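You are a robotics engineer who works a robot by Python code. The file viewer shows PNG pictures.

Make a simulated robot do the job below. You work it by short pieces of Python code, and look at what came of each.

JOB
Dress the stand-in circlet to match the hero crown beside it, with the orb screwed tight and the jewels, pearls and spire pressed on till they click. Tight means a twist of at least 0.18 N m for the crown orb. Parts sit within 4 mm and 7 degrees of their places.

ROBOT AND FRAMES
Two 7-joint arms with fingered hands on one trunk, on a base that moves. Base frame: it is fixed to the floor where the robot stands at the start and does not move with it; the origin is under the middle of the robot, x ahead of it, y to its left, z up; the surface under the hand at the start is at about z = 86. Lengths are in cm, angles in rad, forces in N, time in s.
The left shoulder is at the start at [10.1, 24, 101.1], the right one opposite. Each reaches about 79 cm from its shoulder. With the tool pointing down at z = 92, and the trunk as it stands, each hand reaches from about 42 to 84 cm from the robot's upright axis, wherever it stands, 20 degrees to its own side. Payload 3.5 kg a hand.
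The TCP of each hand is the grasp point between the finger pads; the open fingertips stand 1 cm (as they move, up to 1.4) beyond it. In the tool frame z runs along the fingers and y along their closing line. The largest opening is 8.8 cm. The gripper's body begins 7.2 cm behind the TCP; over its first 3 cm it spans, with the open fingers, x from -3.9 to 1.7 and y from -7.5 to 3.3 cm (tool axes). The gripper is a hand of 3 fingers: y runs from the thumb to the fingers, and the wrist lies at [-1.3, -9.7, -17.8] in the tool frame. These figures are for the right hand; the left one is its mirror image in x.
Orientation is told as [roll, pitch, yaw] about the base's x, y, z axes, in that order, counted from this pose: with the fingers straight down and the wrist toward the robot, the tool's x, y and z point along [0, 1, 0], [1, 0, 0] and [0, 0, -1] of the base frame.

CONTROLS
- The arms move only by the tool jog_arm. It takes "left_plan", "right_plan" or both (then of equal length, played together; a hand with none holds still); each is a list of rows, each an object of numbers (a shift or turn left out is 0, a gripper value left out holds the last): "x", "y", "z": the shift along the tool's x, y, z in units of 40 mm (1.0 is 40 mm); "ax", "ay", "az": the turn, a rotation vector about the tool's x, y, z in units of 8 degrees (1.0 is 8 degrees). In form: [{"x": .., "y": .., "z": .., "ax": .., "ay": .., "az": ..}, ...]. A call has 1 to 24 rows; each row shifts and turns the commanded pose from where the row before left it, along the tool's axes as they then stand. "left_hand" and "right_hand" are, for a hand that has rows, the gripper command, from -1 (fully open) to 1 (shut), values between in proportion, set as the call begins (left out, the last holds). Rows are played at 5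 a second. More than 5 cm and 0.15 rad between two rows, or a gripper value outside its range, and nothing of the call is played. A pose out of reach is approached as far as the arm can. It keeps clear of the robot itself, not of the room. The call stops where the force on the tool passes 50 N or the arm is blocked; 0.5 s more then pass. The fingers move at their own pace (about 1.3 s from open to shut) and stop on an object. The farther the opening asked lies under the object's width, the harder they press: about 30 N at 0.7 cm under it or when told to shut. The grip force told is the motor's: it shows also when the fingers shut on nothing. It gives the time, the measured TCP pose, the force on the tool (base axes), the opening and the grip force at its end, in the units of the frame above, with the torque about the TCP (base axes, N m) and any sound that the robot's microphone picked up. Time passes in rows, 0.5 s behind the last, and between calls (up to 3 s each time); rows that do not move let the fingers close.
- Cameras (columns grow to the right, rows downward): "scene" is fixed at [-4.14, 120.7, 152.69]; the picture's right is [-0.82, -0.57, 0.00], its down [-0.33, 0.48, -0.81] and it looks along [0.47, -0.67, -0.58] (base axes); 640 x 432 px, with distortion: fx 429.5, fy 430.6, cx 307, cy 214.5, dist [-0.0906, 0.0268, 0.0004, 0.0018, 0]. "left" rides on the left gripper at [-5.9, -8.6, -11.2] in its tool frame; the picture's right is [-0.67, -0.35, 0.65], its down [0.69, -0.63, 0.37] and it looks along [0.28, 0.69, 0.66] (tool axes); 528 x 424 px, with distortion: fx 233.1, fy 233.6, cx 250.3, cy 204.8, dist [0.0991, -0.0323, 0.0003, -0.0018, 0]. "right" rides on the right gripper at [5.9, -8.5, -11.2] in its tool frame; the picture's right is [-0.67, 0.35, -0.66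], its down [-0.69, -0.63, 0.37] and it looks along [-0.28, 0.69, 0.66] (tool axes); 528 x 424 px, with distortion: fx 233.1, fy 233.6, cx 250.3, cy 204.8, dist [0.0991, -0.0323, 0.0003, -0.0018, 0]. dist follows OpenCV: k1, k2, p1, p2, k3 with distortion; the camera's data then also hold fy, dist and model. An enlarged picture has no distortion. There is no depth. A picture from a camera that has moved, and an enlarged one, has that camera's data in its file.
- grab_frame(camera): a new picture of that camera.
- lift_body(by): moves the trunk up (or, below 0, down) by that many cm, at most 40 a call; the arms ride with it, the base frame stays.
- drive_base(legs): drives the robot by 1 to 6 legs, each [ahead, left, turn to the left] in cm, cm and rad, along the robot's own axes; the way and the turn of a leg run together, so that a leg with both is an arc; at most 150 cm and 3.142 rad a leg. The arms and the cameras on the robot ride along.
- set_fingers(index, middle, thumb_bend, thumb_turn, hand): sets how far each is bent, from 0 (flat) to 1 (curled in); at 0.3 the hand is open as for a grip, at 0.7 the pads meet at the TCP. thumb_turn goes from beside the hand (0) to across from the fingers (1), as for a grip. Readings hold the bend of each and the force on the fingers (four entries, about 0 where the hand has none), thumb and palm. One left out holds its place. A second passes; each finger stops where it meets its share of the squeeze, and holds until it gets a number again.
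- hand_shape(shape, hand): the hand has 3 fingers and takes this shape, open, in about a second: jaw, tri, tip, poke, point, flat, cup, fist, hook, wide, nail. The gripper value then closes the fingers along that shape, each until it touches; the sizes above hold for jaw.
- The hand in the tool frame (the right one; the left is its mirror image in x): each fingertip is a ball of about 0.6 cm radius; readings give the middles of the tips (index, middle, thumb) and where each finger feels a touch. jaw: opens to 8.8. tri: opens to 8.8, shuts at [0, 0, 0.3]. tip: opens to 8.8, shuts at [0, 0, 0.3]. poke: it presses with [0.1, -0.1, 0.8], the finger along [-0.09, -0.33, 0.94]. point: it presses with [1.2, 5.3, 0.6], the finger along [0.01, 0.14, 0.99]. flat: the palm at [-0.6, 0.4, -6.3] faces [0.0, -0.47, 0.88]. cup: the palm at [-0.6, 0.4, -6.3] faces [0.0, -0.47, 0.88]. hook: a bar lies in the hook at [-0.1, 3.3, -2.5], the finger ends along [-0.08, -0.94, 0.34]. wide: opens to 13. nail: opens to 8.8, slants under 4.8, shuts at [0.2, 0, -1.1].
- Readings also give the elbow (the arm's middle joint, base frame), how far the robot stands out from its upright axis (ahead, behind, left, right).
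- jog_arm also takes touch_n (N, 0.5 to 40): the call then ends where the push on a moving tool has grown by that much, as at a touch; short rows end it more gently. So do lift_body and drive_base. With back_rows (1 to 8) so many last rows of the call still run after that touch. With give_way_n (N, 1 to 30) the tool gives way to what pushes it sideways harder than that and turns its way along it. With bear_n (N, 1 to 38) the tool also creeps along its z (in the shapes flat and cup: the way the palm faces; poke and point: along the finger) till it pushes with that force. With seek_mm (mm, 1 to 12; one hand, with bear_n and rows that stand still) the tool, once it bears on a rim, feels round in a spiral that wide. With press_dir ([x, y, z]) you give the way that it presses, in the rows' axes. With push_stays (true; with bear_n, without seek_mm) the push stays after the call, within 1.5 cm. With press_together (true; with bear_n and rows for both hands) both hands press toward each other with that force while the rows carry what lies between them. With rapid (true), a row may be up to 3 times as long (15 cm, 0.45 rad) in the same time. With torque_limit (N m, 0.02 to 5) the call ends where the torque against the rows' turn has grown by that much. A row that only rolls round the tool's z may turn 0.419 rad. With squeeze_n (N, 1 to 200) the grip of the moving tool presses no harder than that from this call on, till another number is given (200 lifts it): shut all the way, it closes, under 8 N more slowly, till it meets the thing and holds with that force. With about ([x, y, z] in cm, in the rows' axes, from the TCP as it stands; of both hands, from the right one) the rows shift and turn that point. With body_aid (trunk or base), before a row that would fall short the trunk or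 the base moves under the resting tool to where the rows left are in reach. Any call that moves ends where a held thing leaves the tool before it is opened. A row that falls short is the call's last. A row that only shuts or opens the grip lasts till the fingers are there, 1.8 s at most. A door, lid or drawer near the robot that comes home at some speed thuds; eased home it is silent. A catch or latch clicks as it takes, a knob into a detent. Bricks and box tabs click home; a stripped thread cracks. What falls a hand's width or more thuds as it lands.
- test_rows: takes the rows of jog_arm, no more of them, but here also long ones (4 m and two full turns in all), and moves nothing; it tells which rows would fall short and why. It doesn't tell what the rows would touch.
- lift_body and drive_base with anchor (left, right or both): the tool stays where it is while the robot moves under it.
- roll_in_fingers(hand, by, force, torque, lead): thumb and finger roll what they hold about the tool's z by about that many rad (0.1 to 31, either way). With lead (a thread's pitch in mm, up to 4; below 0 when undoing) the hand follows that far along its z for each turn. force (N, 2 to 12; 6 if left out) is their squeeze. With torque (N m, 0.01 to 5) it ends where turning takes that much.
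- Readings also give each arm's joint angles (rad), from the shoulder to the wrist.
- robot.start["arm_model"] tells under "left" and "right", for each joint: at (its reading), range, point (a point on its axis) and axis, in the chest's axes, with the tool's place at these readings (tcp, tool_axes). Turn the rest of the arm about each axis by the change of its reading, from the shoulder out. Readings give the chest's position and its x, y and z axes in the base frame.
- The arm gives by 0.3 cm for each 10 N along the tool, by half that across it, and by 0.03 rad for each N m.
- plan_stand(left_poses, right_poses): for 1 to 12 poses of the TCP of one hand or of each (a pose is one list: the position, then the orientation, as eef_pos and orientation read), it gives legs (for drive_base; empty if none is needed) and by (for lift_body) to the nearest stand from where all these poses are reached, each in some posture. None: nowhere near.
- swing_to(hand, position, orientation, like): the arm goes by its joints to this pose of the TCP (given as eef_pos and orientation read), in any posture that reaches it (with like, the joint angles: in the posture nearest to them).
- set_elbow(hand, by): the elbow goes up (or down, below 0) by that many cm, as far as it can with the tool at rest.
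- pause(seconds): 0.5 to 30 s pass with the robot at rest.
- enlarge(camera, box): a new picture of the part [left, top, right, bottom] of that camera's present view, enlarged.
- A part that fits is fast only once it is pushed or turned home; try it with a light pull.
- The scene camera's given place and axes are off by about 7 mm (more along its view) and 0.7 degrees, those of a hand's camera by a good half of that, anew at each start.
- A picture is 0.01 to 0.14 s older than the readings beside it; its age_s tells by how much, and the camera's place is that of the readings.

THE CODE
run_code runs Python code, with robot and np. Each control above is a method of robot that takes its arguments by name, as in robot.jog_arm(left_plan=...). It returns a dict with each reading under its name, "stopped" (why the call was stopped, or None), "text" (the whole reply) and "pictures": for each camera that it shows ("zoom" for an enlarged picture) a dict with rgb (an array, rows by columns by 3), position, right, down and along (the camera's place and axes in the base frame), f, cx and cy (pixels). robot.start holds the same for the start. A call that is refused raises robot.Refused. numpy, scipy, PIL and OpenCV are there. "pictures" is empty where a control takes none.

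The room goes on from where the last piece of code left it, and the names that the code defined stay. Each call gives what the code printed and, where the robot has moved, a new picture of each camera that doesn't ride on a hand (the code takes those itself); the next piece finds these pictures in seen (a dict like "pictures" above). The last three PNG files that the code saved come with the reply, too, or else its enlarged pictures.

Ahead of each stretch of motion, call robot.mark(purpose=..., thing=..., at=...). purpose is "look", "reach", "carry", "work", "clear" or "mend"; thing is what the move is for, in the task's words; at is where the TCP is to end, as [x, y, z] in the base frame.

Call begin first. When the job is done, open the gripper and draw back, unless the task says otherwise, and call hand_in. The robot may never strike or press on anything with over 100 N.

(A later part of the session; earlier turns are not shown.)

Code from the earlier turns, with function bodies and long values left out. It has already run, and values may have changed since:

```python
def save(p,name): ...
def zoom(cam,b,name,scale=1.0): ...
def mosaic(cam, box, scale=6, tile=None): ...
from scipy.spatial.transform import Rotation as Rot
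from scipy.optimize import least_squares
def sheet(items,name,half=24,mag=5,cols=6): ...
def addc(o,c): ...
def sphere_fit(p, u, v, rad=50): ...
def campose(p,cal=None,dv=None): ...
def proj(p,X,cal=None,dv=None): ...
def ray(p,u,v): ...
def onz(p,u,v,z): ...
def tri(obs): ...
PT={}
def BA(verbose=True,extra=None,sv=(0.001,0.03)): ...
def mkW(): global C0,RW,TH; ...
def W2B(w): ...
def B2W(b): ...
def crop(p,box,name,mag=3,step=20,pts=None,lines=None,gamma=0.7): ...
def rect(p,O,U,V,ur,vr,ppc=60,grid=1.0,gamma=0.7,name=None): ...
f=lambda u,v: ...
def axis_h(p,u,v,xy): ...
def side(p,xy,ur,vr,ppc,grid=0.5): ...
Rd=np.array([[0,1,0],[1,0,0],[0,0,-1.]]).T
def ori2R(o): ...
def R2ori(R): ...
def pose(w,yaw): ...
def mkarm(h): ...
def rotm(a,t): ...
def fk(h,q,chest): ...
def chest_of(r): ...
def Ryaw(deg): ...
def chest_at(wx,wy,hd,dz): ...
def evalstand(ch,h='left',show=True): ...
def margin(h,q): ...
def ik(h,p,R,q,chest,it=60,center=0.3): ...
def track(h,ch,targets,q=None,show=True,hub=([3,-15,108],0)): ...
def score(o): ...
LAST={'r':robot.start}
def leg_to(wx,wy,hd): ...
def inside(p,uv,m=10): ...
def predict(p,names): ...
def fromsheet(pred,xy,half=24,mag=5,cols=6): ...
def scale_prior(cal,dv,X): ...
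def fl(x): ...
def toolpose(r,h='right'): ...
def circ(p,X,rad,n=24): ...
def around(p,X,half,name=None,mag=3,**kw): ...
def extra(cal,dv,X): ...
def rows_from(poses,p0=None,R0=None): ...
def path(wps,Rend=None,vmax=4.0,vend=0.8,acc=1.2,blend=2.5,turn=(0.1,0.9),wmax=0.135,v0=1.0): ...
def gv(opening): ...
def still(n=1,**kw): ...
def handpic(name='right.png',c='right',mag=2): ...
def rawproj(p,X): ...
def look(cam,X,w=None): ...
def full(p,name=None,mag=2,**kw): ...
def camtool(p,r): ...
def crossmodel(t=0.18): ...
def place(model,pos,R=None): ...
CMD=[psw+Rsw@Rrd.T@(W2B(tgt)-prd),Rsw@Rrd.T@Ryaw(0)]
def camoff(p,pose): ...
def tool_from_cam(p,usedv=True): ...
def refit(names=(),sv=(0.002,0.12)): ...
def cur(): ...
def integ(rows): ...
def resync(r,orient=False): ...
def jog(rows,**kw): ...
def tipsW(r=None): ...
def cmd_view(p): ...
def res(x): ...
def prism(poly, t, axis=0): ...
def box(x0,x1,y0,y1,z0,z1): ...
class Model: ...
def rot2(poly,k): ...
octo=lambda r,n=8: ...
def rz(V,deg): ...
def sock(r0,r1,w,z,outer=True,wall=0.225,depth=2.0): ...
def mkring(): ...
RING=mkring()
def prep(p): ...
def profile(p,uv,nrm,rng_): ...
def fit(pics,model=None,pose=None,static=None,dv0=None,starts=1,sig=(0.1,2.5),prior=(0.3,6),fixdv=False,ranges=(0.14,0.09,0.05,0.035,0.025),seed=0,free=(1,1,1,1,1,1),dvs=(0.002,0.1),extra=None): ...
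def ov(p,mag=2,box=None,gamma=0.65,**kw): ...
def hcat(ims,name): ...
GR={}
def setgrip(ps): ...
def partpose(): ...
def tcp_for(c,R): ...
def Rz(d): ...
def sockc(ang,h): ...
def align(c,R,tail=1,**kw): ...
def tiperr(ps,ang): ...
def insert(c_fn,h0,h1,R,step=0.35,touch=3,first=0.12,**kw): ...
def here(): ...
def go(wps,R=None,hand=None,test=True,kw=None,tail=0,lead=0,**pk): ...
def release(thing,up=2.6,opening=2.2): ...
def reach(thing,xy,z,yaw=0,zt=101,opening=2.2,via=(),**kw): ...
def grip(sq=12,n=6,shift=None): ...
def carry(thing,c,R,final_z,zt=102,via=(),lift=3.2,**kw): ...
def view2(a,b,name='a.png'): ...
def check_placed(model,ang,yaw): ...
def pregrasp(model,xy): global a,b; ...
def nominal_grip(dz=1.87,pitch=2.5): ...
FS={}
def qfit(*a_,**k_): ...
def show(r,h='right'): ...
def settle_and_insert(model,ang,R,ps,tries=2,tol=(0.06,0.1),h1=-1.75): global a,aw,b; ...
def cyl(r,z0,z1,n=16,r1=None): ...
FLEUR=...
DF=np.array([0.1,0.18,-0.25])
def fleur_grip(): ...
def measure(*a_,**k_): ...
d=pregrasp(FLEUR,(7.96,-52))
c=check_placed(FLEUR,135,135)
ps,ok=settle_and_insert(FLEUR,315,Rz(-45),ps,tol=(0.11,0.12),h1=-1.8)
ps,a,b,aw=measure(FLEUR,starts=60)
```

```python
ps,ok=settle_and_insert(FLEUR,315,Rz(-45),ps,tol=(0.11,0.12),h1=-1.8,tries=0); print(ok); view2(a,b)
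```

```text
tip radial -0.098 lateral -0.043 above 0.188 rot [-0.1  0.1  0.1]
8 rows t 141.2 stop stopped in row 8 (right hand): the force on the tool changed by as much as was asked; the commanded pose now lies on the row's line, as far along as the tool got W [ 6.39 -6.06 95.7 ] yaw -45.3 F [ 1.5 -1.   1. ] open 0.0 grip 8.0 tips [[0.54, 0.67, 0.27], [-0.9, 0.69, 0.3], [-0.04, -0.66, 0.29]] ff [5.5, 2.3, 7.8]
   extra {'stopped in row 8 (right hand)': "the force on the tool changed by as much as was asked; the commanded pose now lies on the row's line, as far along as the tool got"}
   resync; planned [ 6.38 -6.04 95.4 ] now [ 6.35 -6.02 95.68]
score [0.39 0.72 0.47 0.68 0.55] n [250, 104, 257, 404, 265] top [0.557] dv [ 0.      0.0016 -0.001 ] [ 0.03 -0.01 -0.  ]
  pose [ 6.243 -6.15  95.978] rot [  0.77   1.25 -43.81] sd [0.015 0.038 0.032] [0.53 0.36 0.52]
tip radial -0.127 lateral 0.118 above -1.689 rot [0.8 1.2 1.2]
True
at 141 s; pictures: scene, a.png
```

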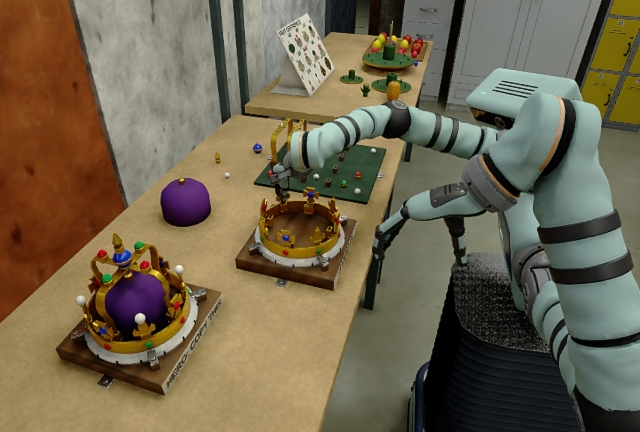

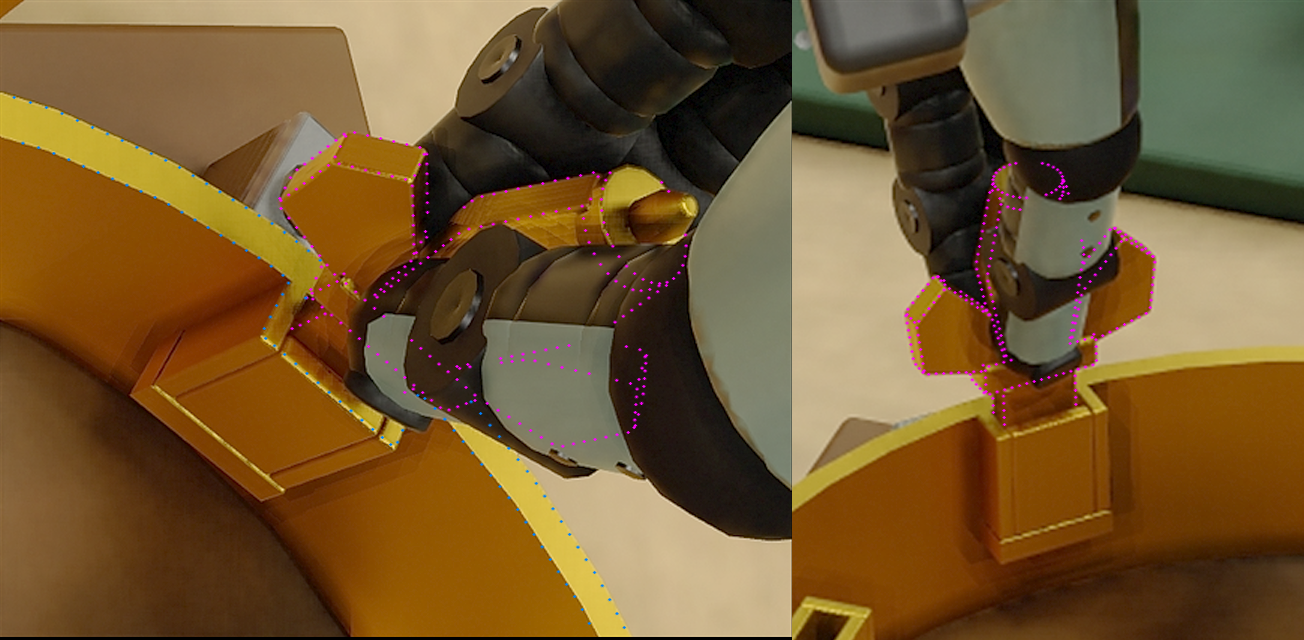

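```python
def revolve(prof,n=28): return np.array([[r*np.cos(t),r*np.sin(t),z] for r,z in prof for t in np.arange(n)*2*np.pi/n])
PR=0.815
PEARL=Model([revolve([(PR*np.cos(t),PR*np.sin(t)) for t in np.radians(np.arange(-36,85,12))]+[(0.52,-0.82)])],ds=0.1)
def tool_off(yaw,tx,ty): return (Rz(yaw)@np.array([ty,tx,0.]))[:2]
def hoverfit(model,c,static=None,starts=12,w=110,free=(1,1,1,0,0,0),prior=(0.05,3)):
    """part at known place c: find the hand's true place"""
    global a,b
    X=W2B(c); a=cmd_view(look('right',X,w)); b=look('scene',X,50)
    ps,_=qfit([b],model,(np.array(c,float),np.eye(3)),starts=3,prior=(0.04,1),free=free,fixdv=True); t1=FS['t']
    p2,_=qfit([a],model,ps,starts=starts,prior=(0.15,1),free=free,fixdv=True,ranges=(0.25,0.14,0.09,0.05,0.03)); print(t1.strip()); print(FS['t'].strip())
    d=B2W(tool_from_cam(a,False)[0])-p2[0]; print('tool - part',np.round(d,2)); return d
pB=B2W(PT['pB']); print(pB)
r=release('fourth fleur',up=4.8)
YP=70; off=tool_off(YP,0.2,-0.05)
r=reach('pearl',pB[:2]+off,pB[2]+0.55,yaw=YP,zt=100.5,opening=2.7,wmax=0.148)
d=hoverfit(PEARL,pB); print('want',off,0.38); c=check_placed(FLEUR,315,-45)
hcat([ov(a,1.1),ov(b,1.1,lines=[circ(b,t,0.6) for t in tipsW()]),ov(c,1.0,[170,0,490,430])],'b.png')
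```

```text
[  4.86375175 -30.29263296  87.9057995 ]
6 rows t 143.9 stop None W [  6.34  -5.97 100.42] yaw -45.4 F [ 0.9  0.2 -0.2] open 2.1 grip 0.0 tips [[0.49, 1.72, 0.37], [-0.88, 1.69, 0.3], [-0.07, -1.83, 0.23]] ff [0.1, 0.1, 0.0]
   cmd [  6.35  -6.02 100.48]
19 rows t 148.3 stop None W [  4.65 -30.44  88.55] yaw 69.9 F [-0.   0.3  0.6] open 2.6 grip 0.1 tips [[0.51, 1.9, 0.36], [-0.93, 2.04, 0.42], [0.05, -1.93, 0.24]] ff [0.0, 0.0, 0.0]
   cmd [  4.66 -30.27  88.46]
score [0.12] n [45] top [0.114 0.114 0.114] dv [0. 0. 0.] [0. 0. 0.]
  pose [  4.864 -30.291  87.903] rot [0. 0. 0.] sd [0.039 0.039 0.038] [0. 0. 0.]
score [0.1] n [63] top [0.109 0.109 0.109 0.107 0.107] dv [0. 0. 0.] [0. 0. 0.]
  pose [  4.859 -30.353  87.875] rot [0. 0. 0.] sd [0.12  0.068 0.126] [0. 0. 0.]
tool - part [-0.21  0.12  0.64]
want [-0.20503953  0.0214194 ] 0.38
score [0.64] n [288] top [0.638 0.637 0.637 0.637 0.637] dv [0. 0. 0.] [0. 0. 0.]
  pose [ 6.261 -6.216 95.935] rot [  0.39   0.66 -44.6 ] sd [0.025 0.062 0.044] [0.63 0.4  0.68]
at 148 s; pictures: scene, b.png
```

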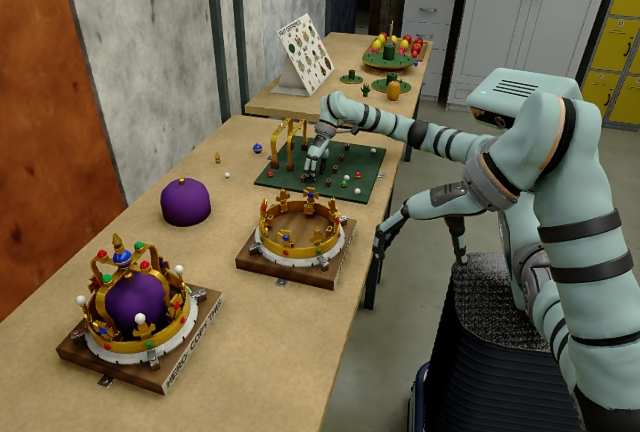

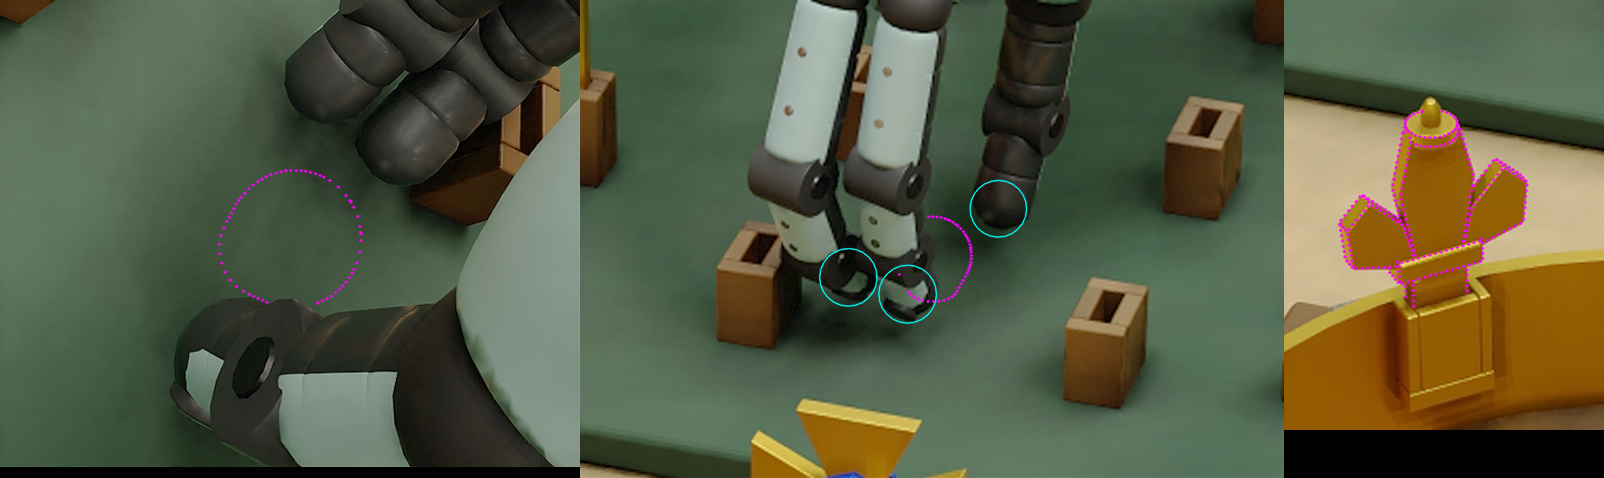

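```python
print(LAST['r']['text'][-700:])
p=robot.enlarge(camera='scene',box=[190,100,420,255])['pictures']['zoom']; p['cam']='scene'; full(p,'a.png',mag=2.2,step=0,gamma=0.8)
handpic('b.png'); handpic('c.png','left',1.5);
```

```text
.3, 0.6]
right_wrist_torque: [-0.03, 0.0, 0.02]
right_opening: 2.6
right_gripper_force: 0.1
right_shape: jaw
right_bend: [0.58, 0.57, 0.58, 1.0]
right_finger forces: [0.0, 0.0, 0.0, 0.0, 0.0, 0.0]
right_fingertips: [[0.51, 1.9, 0.36], [-0.93, 2.04, 0.42], [0.05, -1.93, 0.24]]
right_joint angles: [1.22, 1.11, -0.435, 1.417, 2.215, -1.74, -0.115]
right_elbow: [36.46, 1.26, 96.51]
right joints allow a turn about the tool's z of: [2.443, -0.873]
trunk travel left (down, up): [-11.0, 34.4]
robot x, y, heading: [-11.48, 30.3, 0.402]
stands out: [65.6, 26.0, 58.2, 52.5]
chest position: [-5.43, 32.67, 102.19]
chest axes: [[0.876, 0.3705, -0.3088], [-0.3896, 0.921, -0.0003], [0.2843, 0.1206, 0.9511]]
at 148 s; pictures: a.png, b.png, c.png
```

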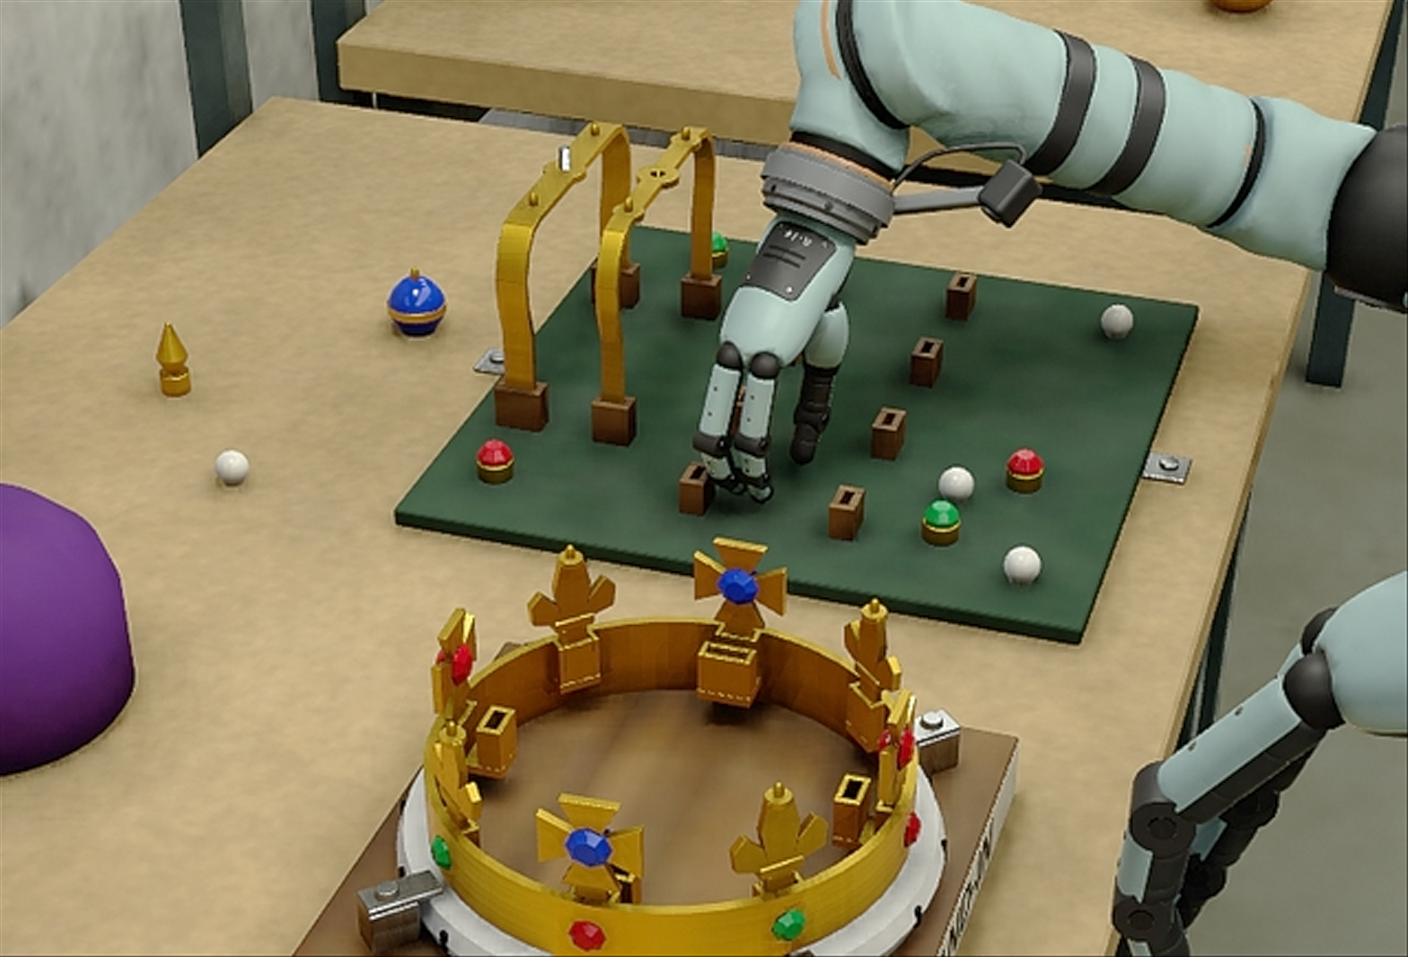

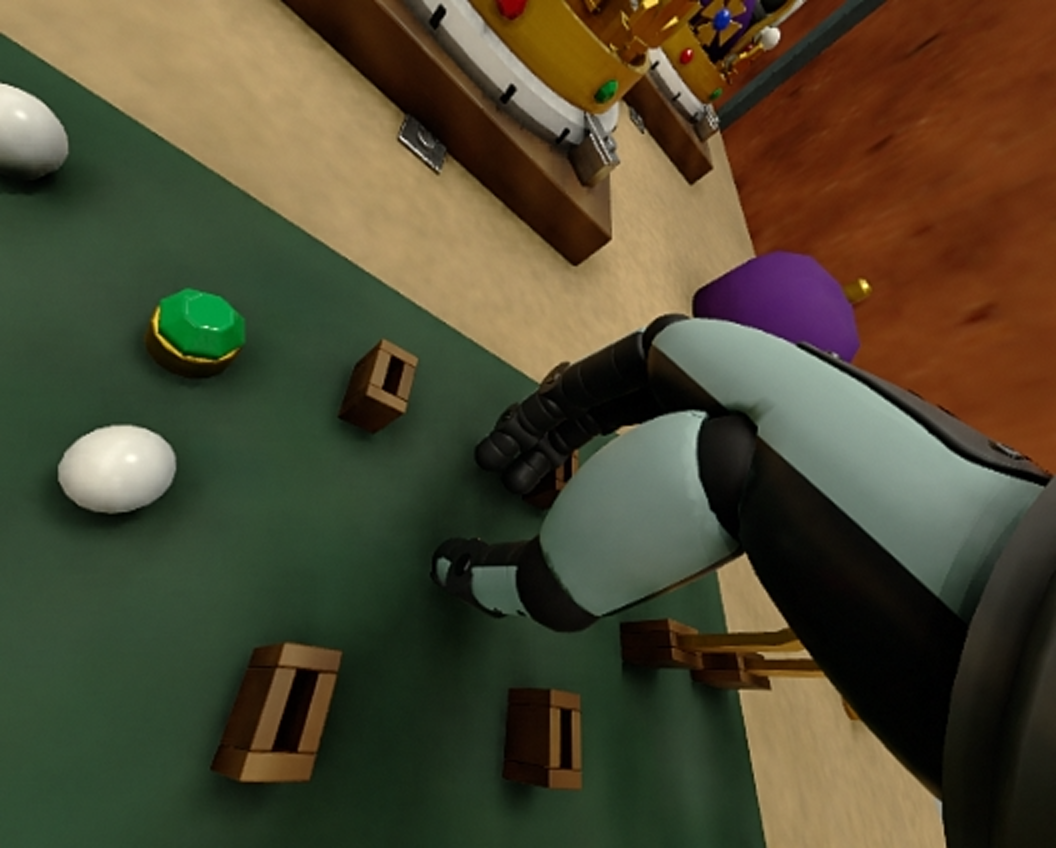

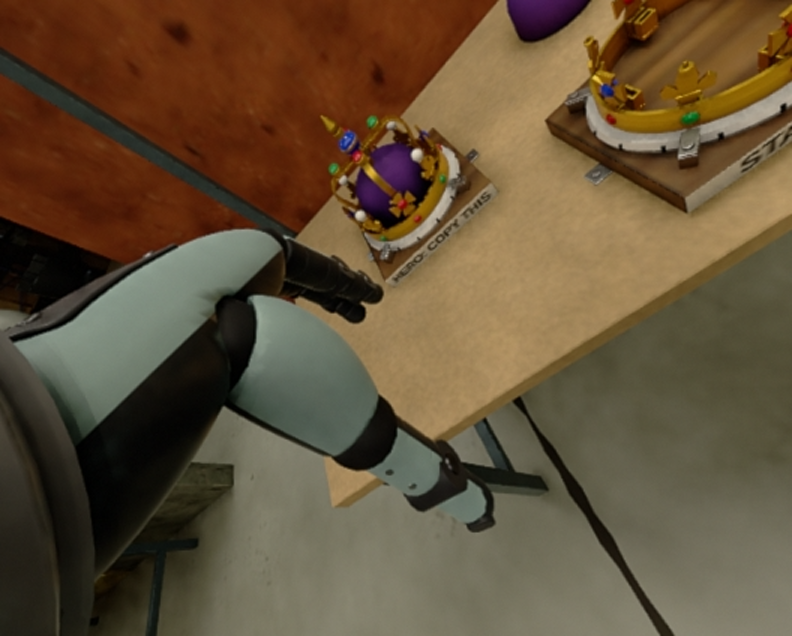

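```python
X=W2B([-3.8,-32.8,87.9]); a=look('right',X,90); b=look('scene',X,40)
hcat([full(a,None,1.5,gamma=1.0,step=50),full(b,None,1.3,gamma=1.0,step=50)],'a.png')
```

```text
at 148 s; pictures: a.png
```

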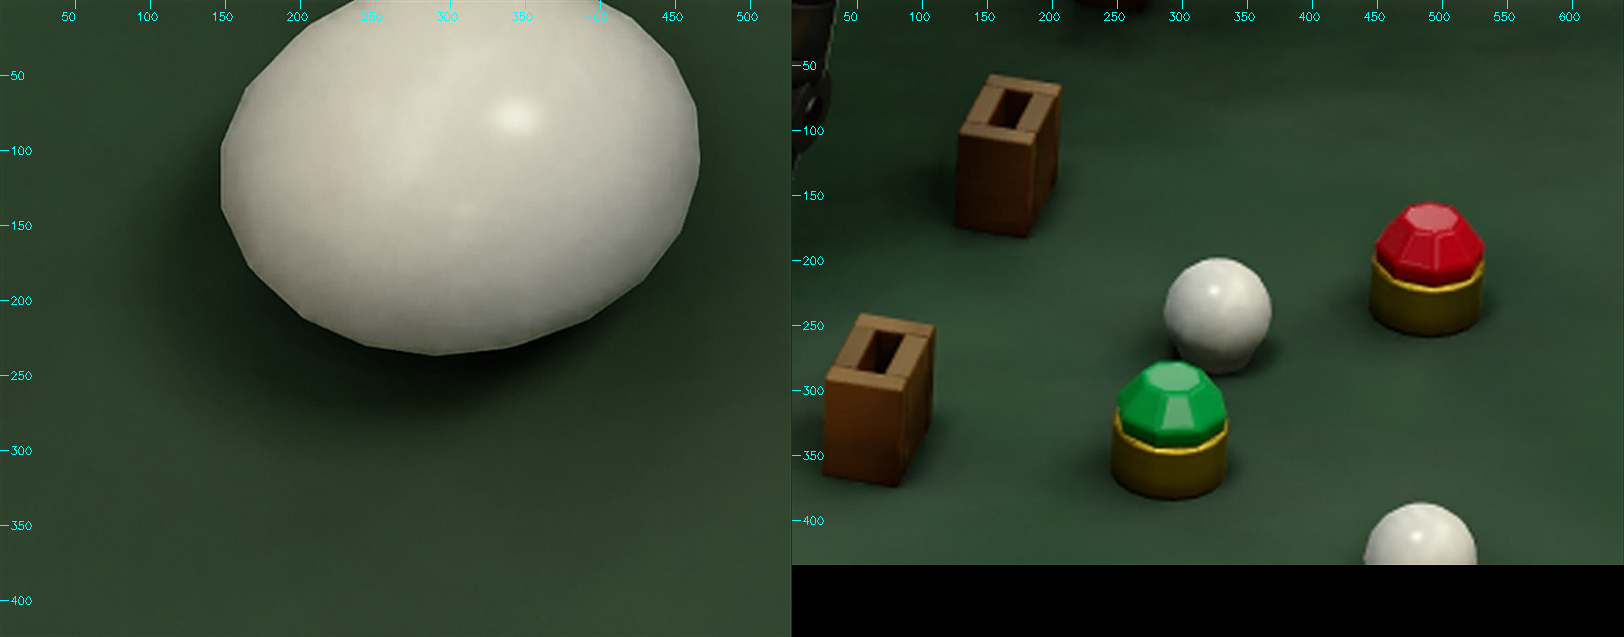

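```python
c0=B2W(onz(b,328,240,87.9)); ps,_=fit([b],PEARL,(c0,np.eye(3)),starts=3,prior=(0.1,1),free=(1,1,0,0,0,0),fixdv=True); pB=ps[0]
YP=-10; off=tool_off(YP,0.2,-0.05); h=here()
robot.mark(purpose='mend',thing='pearl that slid away',at=fl(W2B([*(pB[:2]+off),88.3])))
r=go([[h[0],h[1],92],[*(pB[:2]+off),92],[*(pB[:2]+off),90.3]],Ryaw(YP),hand=gv(3.0),blend=[1.5,1.5],vmax=2.5,v0=0.6,vend=0.4,turn=(0.15,0.9),tail=1)
d=hoverfit(PEARL,pB); print('want',off,0.38)
hcat([ov(a,1.1),ov(b,1.1,lines=[circ(b,t,0.6) for t in tipsW()])],'b.png')
```

```text
score [0.73] n [61] top [0.734 0.734 0.734] dv [0. 0. 0.] [0. 0. 0.]
  pose [ -3.921 -32.344  87.9  ] rot [0. 0. 0.] sd [0.015 0.024 0.   ] [0. 0. 0.]
15 rows t 151.4 stop None W [ -3.81 -32.07  90.23] yaw -10.4 F [-0.4 -0.2  0. ] open 2.86 grip 0.1 tips [[0.47, 2.1, 0.43], [-0.98, 2.1, 0.43], [-0.03, -2.2, 0.14]] ff [0.0, 0.1, 0.0]
   cmd [ -3.94 -32.14  90.3 ]
score [0.77] n [61] top [0.773 0.772 0.772] dv [0. 0. 0.] [0. 0. 0.]
  pose [ -3.907 -32.344  87.906] rot [0. 0. 0.] sd [0.014 0.034 0.023] [0. 0. 0.]
score [0.77] n [50] top [0.769 0.769 0.769 0.769 0.769] dv [0. 0. 0.] [0. 0. 0.]
  pose [ -3.974 -32.379  87.977] rot [0. 0. 0.] sd [0.061 0.06  0.102] [0. 0. 0.]
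tool - part [-0.01  0.28  2.3 ]
want [-0.01451075  0.20564396] 0.38
at 151 s; pictures: scene, b.png
```

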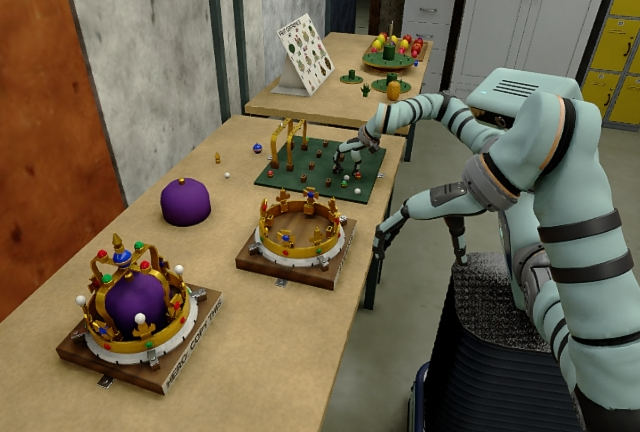

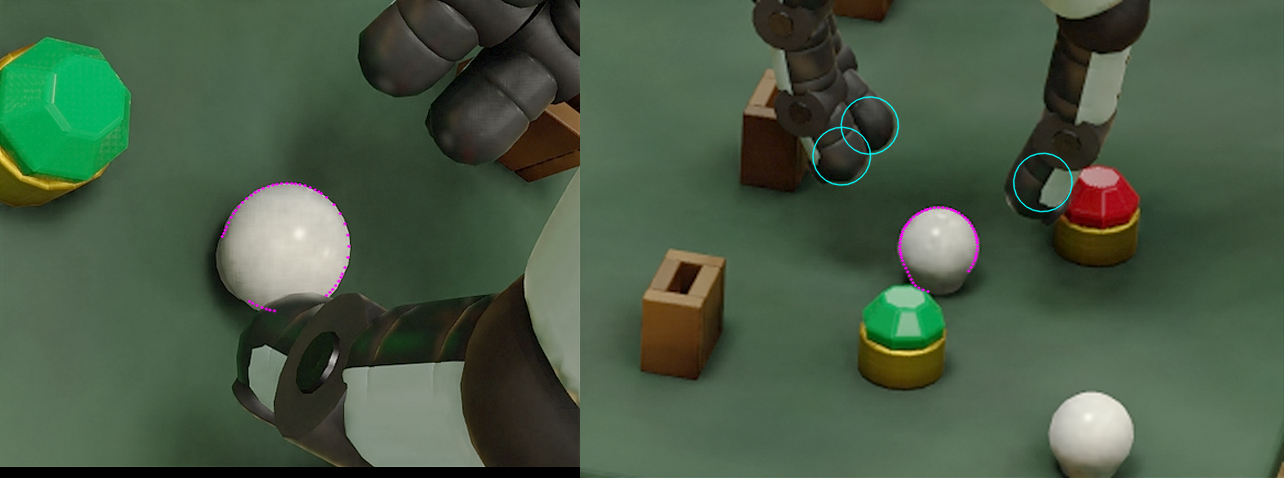

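```python
h=here()
r=go([[h[0],h[1]-0.05,88.38]],vmax=0.7,v0=0.5,vend=0.3,kw=dict(touch_n=4))
d=hoverfit(PEARL,pB); im1=[ov(a,0.9),ov(b,0.9,lines=[circ(b,t,0.6) for t in tipsW()])]
assert np.abs(d-[*off,0.38]).max()<0.25
r=grip(sq=6,n=8)
a=cmd_view(look('right',W2B(pB),80)); b=look('scene',W2B(pB),40)
hcat(im1,'b.png'); hcat([full(a,None,1.3,step=0),full(b,None,1.3,step=0)],'a.png')
```

```text
3 rows t 152.6 stop None W [ -4.15 -32.25  88.26] yaw -10.2 F [ 0.1  0.7 -0.2] open 2.86 grip 0.1 tips [[0.47, 2.1, 0.43], [-0.98, 2.1, 0.43], [-0.03, -2.2, 0.14]] ff [0.0, 0.0, 0.1]
   cmd [ -3.94 -32.19  88.38]
score [0.76] n [59] top [0.759 0.758 0.758] dv [0. 0. 0.] [0. 0. 0.]
  pose [ -3.907 -32.344  87.906] rot [0. 0. 0.] sd [0.015 0.034 0.023] [0. 0. 0.]
score [0.81] n [54] top [0.808 0.808 0.807 0.807 0.807] dv [0. 0. 0.] [0. 0. 0.]
  pose [ -3.924 -32.318  88.035] rot [0. 0. 0.] sd [0.063 0.066 0.09 ] [0. 0. 0.]
tool - part [-0.01  0.09  0.3 ]
8 rows t 154.9 stop None W [ -3.97 -32.14  88.24] yaw -10.2 F [0.1 0.  0. ] open 0.76 grip 5.6 tips [[0.53, 0.83, 0.41], [-0.97, 0.92, 0.3], [0.08, -1.44, 0.33]] ff [3.9, 1.0, 5.1]
   cmd [ -3.94 -32.19  88.38]
at 155 s; pictures: scene, b.png, a.png
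```

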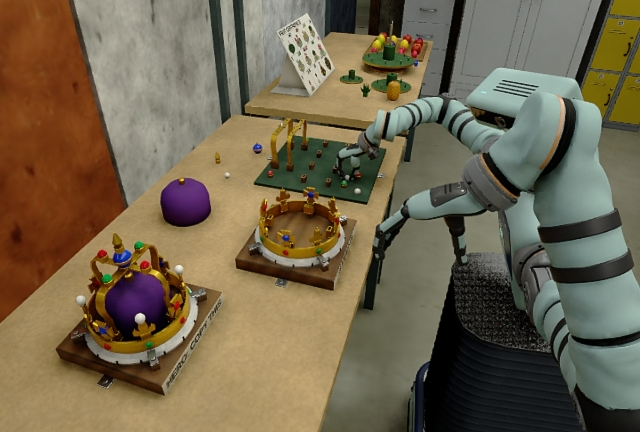

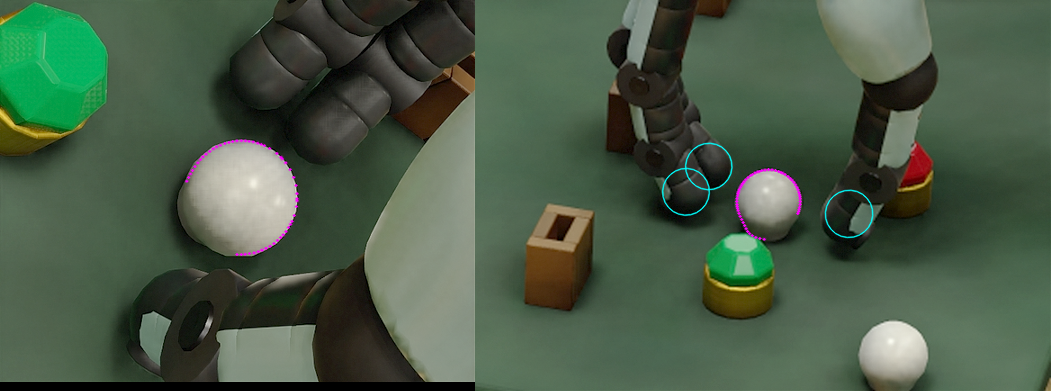

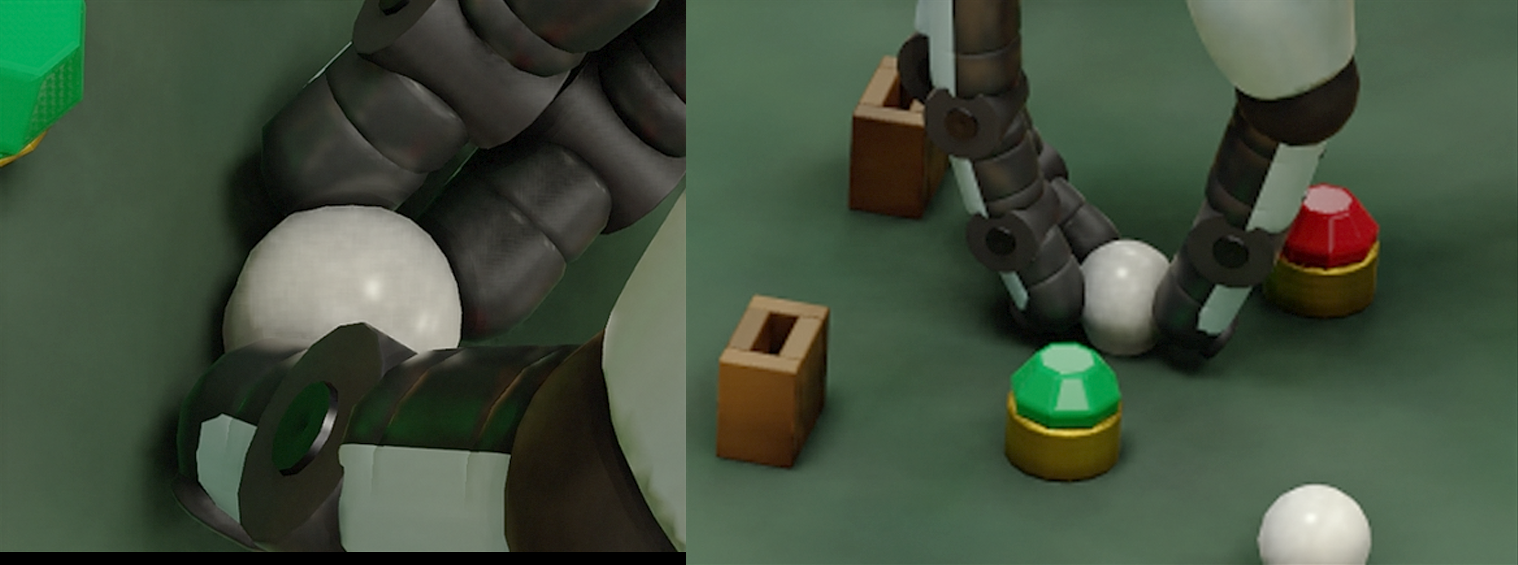

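```python
FP={135:(np.array([-6.089,6.212,95.979]),Rot.from_euler('xyz',[-0.18,-3.41,134.86],degrees=True).as_matrix()),
    225:(np.array([-6.246,-6.21,95.919]),Rot.from_euler('xyz',[0.69,-0.68,45.56],degrees=True).as_matrix()),
    45:(np.array([6.217,6.241,95.895]),Rot.from_euler('xyz',[0.91,-0.87,46.54],degrees=True).as_matrix()),
    315:(np.array([6.261,-6.216,95.935]),Rot.from_euler('xyz',[0.39,0.66,-44.6],degrees=True).as_matrix())}
def peg(ang,h=2.1): c,R=FP[ang]; return c+R@[0,0,h]
GR['p']=np.array([-0.13,-0.17,0.38]); GR['R']=Rd.T.copy()
r=carry('pearl',peg(135)+[0,0,0.82+0.4],Rz(18),98.7,zt=101.2,lift=4,kw=dict(squeeze_n=10))
X=W2B(peg(135)+[0,0,-0.3]); a=cmd_view(look('right',X,100)); b=look('scene',X,50)
hcat([full(a,None,1.5,step=0),full(b,None,1.5,step=0)],'a.png')
```

```text
18 rows t 159.4 stop None W [-5.86  6.13 99.67] yaw 17.9 F [-0.9  1.1  0.5] open 0.68 grip 10.0 tips [[0.63, 0.38, 0.3], [-0.97, 0.92, 0.3], [-0.01, -1.17, 0.13]] ff [6.7, 6.7, 9.2]
   cmd [-5.88  6.3  99.68]
at 159 s; pictures: scene, a.png
```

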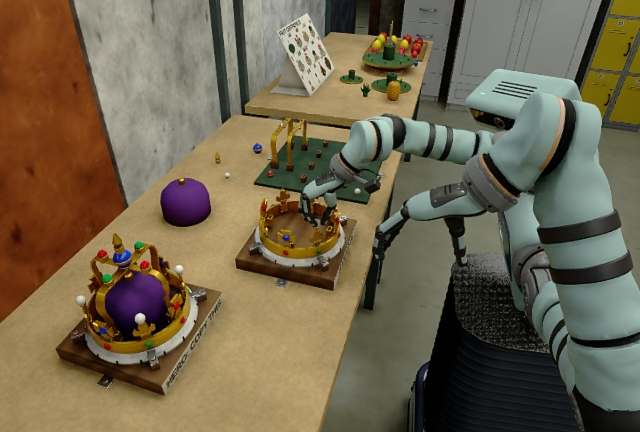

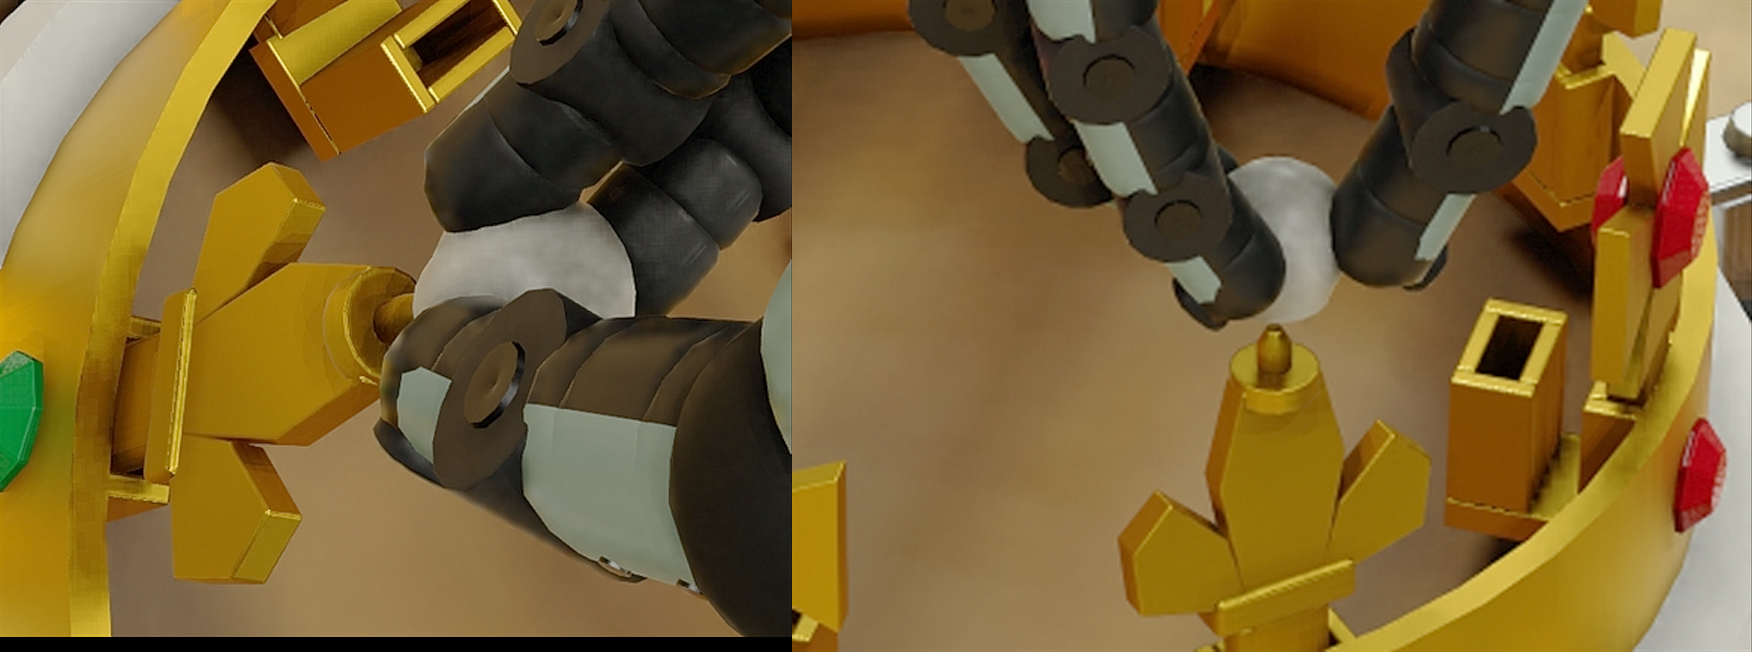

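```python
print(LAST['r'].get('right_touch'))
aw=cmd_view(look('right',X,300))
_,dv=qfit([aw],static=RING,starts=12,ranges=(0.3,0.2,0.12,0.07,0.04))
_,dv=qfit([a,aw],static=RING,dv0=dv,starts=25,sig=(0.08,0)); print(FS['t'])
fp,dv=fit([a,aw,b],FLEUR,FP[135],static=RING,dv0=dv,starts=10,sig=(0.05,1.5)); FP[135]=fp; print('peg',peg(135))
def spherefit(obs,c0,r=PR):
    def res(c):
        o=[]
        for p,pts in obs:
            for u,v in pts:
                C,d=ray(p,u,v); w=W2B(c)-C; o.append(np.linalg.norm(w-(w@d)*d)-r)
        return np.array(o)
    s=least_squares(res,c0); return s.x,np.round(s.fun,3)
pa=[(u/1.5,v/1.5) for u,v in [(585,203),(612,228),(628,255),(635,285),(635,305)]]
pb=[((u-792)/1.5,v/1.5) for u,v in [(1240,168),(1265,157),(1285,157),(1305,162),(1325,174),(1334,186)]]
pc,e=spherefit([(a,pa),(b,pb)],peg(135)+[0,0,1.2]); print(pc,e)
print('in tool',CMD[1].T@(W2B(pc)-tool_from_cam(a)[0]))
def pearl_lines(p,c,R=np.eye(3)):
    return [circ(p,W2B(c),PR),[W2B(c+R@[0.55*np.cos(t),0.55*np.sin(t),-0.82]) for t in np.linspace(0,2*np.pi,25)]]
hcat([crop(a,[230,80,480,300],None,3,step=0,lines=pearl_lines(a,pc)),crop(b,[220,70,420,290],None,3,step=0,lines=pearl_lines(b,pc))],'a.png')
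```

```text
[[0.34, 0.2, 0.31], [-0.69, 0.65, 0.32], [0.01, -0.76, 0.13]]
score [0.62 0.66] n [175, 780] top [0.645 0.645 0.645 0.645 0.645] dv [-0.0005  0.0012 -0.0005] [-0.09 -0.14 -0.03]

score [0.57 0.65 0.6  0.66 0.57] n [287, 151, 287, 755, 281] top [0.615 0.615 0.615 0.615 0.615] dv [-0.0008  0.0001 -0.0002] [-0.1  -0.13 -0.07]
  pose [-6.057  6.123 95.913] rot [  0.22  -3.77 134.88] sd [0.008 0.013 0.016] [0.33 0.34 0.39]
peg [-5.95364435  6.0306737  98.00820426]
[-5.93812759  5.89445486 99.20827099] [ 0.005  0.001  0.007  0.011  0.014 -0.032 -0.004 -0.004  0.002  0.009 -0.008]
in tool [-0.22664495 -0.02325629  0.37851031]
at 159 s; pictures: a.png
```

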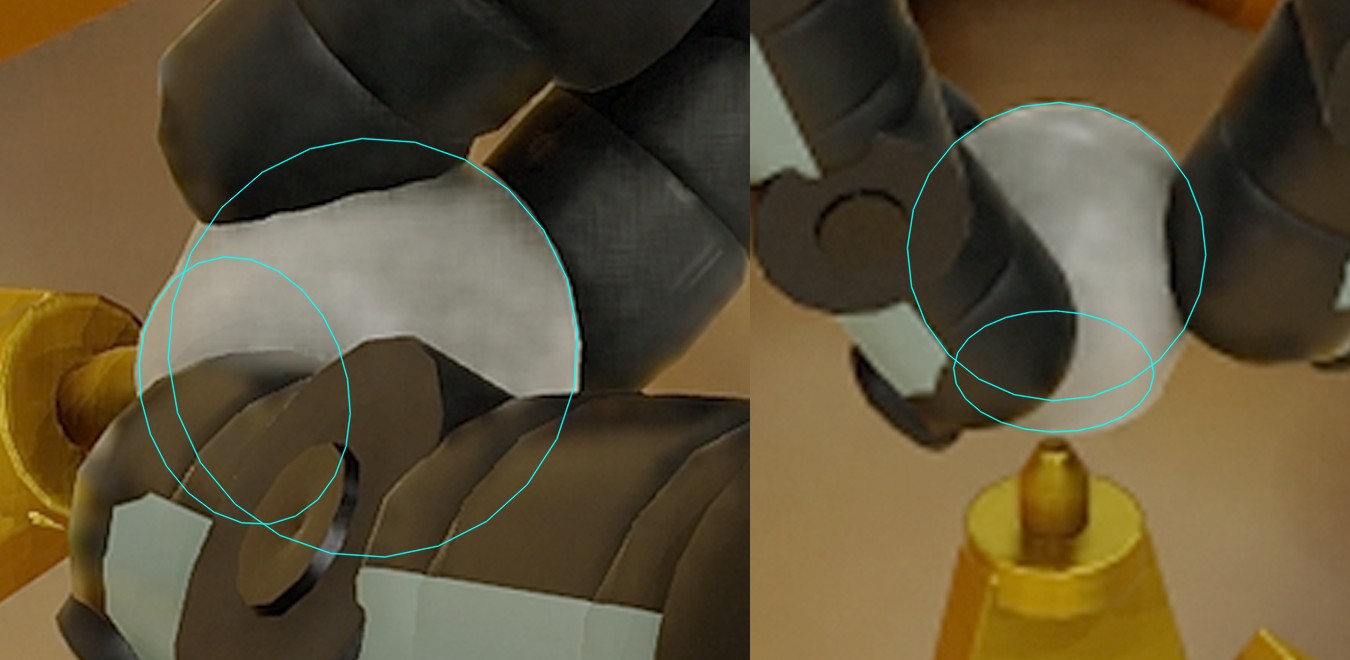

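```python
def rel(steps,R=None,**kw):
    p=here(); poses=[]
    for s in steps: p=p+np.array(s,float); poses.append((W2B(p),CMD[1] if R is None else R))
    return jog(rows_from(poses),**kw)
robot.mark(purpose='work',thing='pearl',at=fl(W2B(here()+[0,0.14,-1.0])))
r=rel([[0.03,0.14,-0.08],[0,0,-0.12]]+[[0,0,-0.2]]*5,touch_n=4)
def pegview(X,name='a.png',w=100):
    global a,b
    a=cmd_view(look('right',X,w)); b=look('scene',X,45)
    hcat([full(a,None,1.3,step=0),crop(b,[120,0,520,435],None,1.3,step=0)],name)
print(r['text'][-300:] if 'sound' in r['text'] else '')
pegview(X)
```

```text
7 rows t 161.6 stop stopped in row 7 (right hand): the force on the tool changed by as much as was asked; the commanded pose now lies on the row's line, as far along as the tool got W [-5.8   6.4  98.81] yaw 17.9 F [-0.6  0.8  0.4] open 0.67 grip 10.3 tips [[0.63, 0.38, 0.3], [-0.9, 0.75, 0.29], [-0.03, -1.3, 0.25]] ff [6.1, 6.2, 9.8]
   extra {'heard': 'snap', 'stopped in row 7 (right hand)': "the force on the tool changed by as much as was asked; the commanded pose now lies on the row's line, as far along as the tool got"}
   resync; planned [-5.85  6.44 98.48] now [-5.8   6.4  98.75]
at 162 s; pictures: scene, a.png
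```

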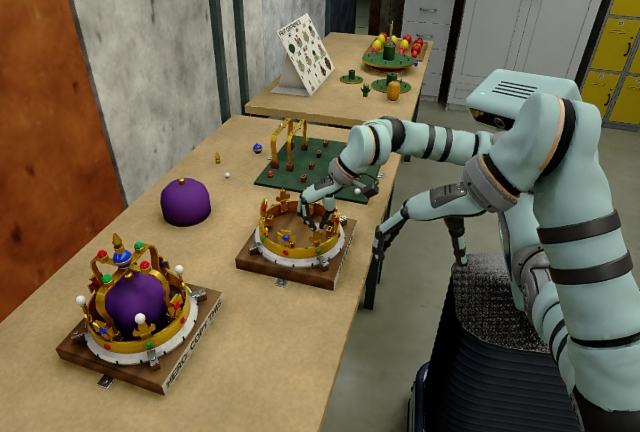

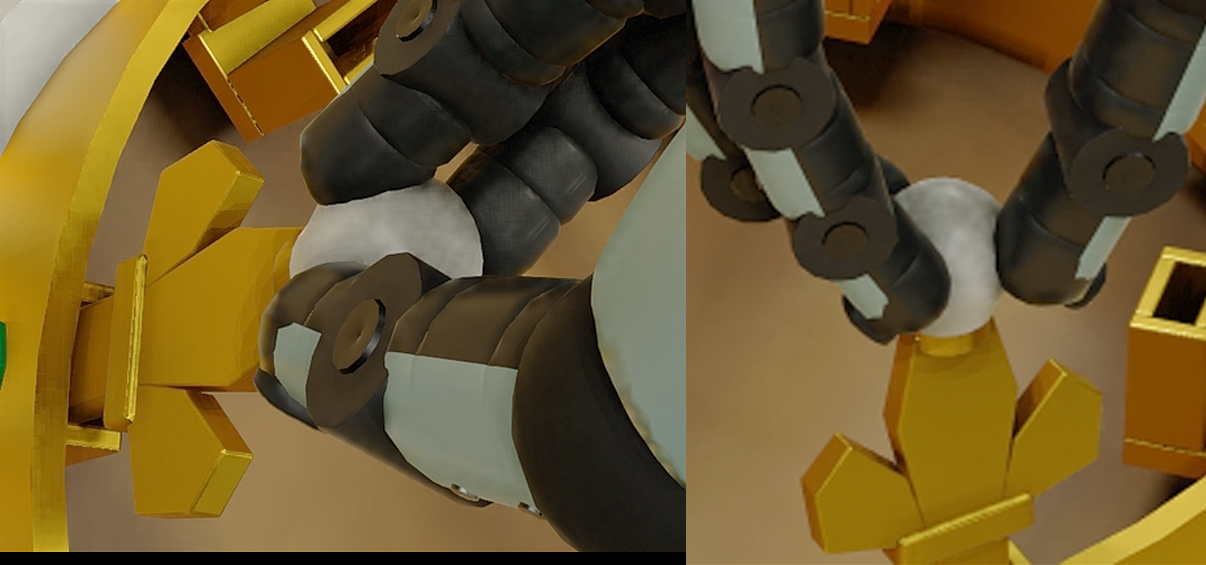

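```python
def fleurfit(ang,ps0=None,starts=15,prior=(0.3,6)):
    global a,b,aw
    X=W2B(peg(ang,0.5)); a=cmd_view(look('right',X,110)); b=look('scene',X,50); aw=cmd_view(look('right',X,300))
    _,dv=qfit([aw],static=RING,starts=12,ranges=(0.3,0.2,0.12,0.07,0.04))
    _,dv=qfit([a,aw],static=RING,dv0=dv,starts=25,sig=(0.08,0))
    fp,dv=qfit([a,aw,b],FLEUR,ps0 or FP[ang],static=RING,dv0=dv,starts=starts,sig=(0.1,1.5),prior=prior); print(FS['t'].strip()); return fp
fp=fleurfit(135); setgrip(fp)
r=align(sockc(135,-1.42),Rz(135))
fp=fleurfit(135,partpose()); tiperr(fp,135); view2(a,b)
```

```text
score [0.54 0.61 0.58 0.62 0.56] n [284, 149, 281, 787, 282] top [0.585 0.585 0.585 0.585 0.585] dv [-0.0003 -0.0001  0.0005] [-0.01 -0.08 -0.02]
  pose [-5.968  6.141 95.905] rot [  1.89  -3.94 134.9 ] sd [0.008 0.014 0.017] [0.34 0.35 0.41]
3 rows t 162.5 stop None W [-6.28  6.53 99.2 ] yaw 18.1 F [-0.8 -0.1 -0.8] open 0.67 grip 10.8 tips [[0.63, 0.38, 0.3], [-0.9, 0.75, 0.29], [-0.03, -1.3, 0.25]] ff [5.8, 6.5, 9.2]
   cmd [-6.26  6.55 99.09]
score [0.52 0.63 0.57 0.64 0.54] n [291, 157, 288, 776, 286] top [0.584 0.584 0.584 0.584 0.584] dv [-0.001   0.0002 -0.0006] [-0.05 -0.12 -0.07]
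  pose [-6.191  6.179 96.196] rot [ -0.31   0.   135.09] sd [0.009 0.015 0.017] [0.32 0.34 0.42]
tip radial -0.053 lateral -0.014 above -1.472 rot [-0.3  0.   0.1]
at 162 s; pictures: scene, a.png
```

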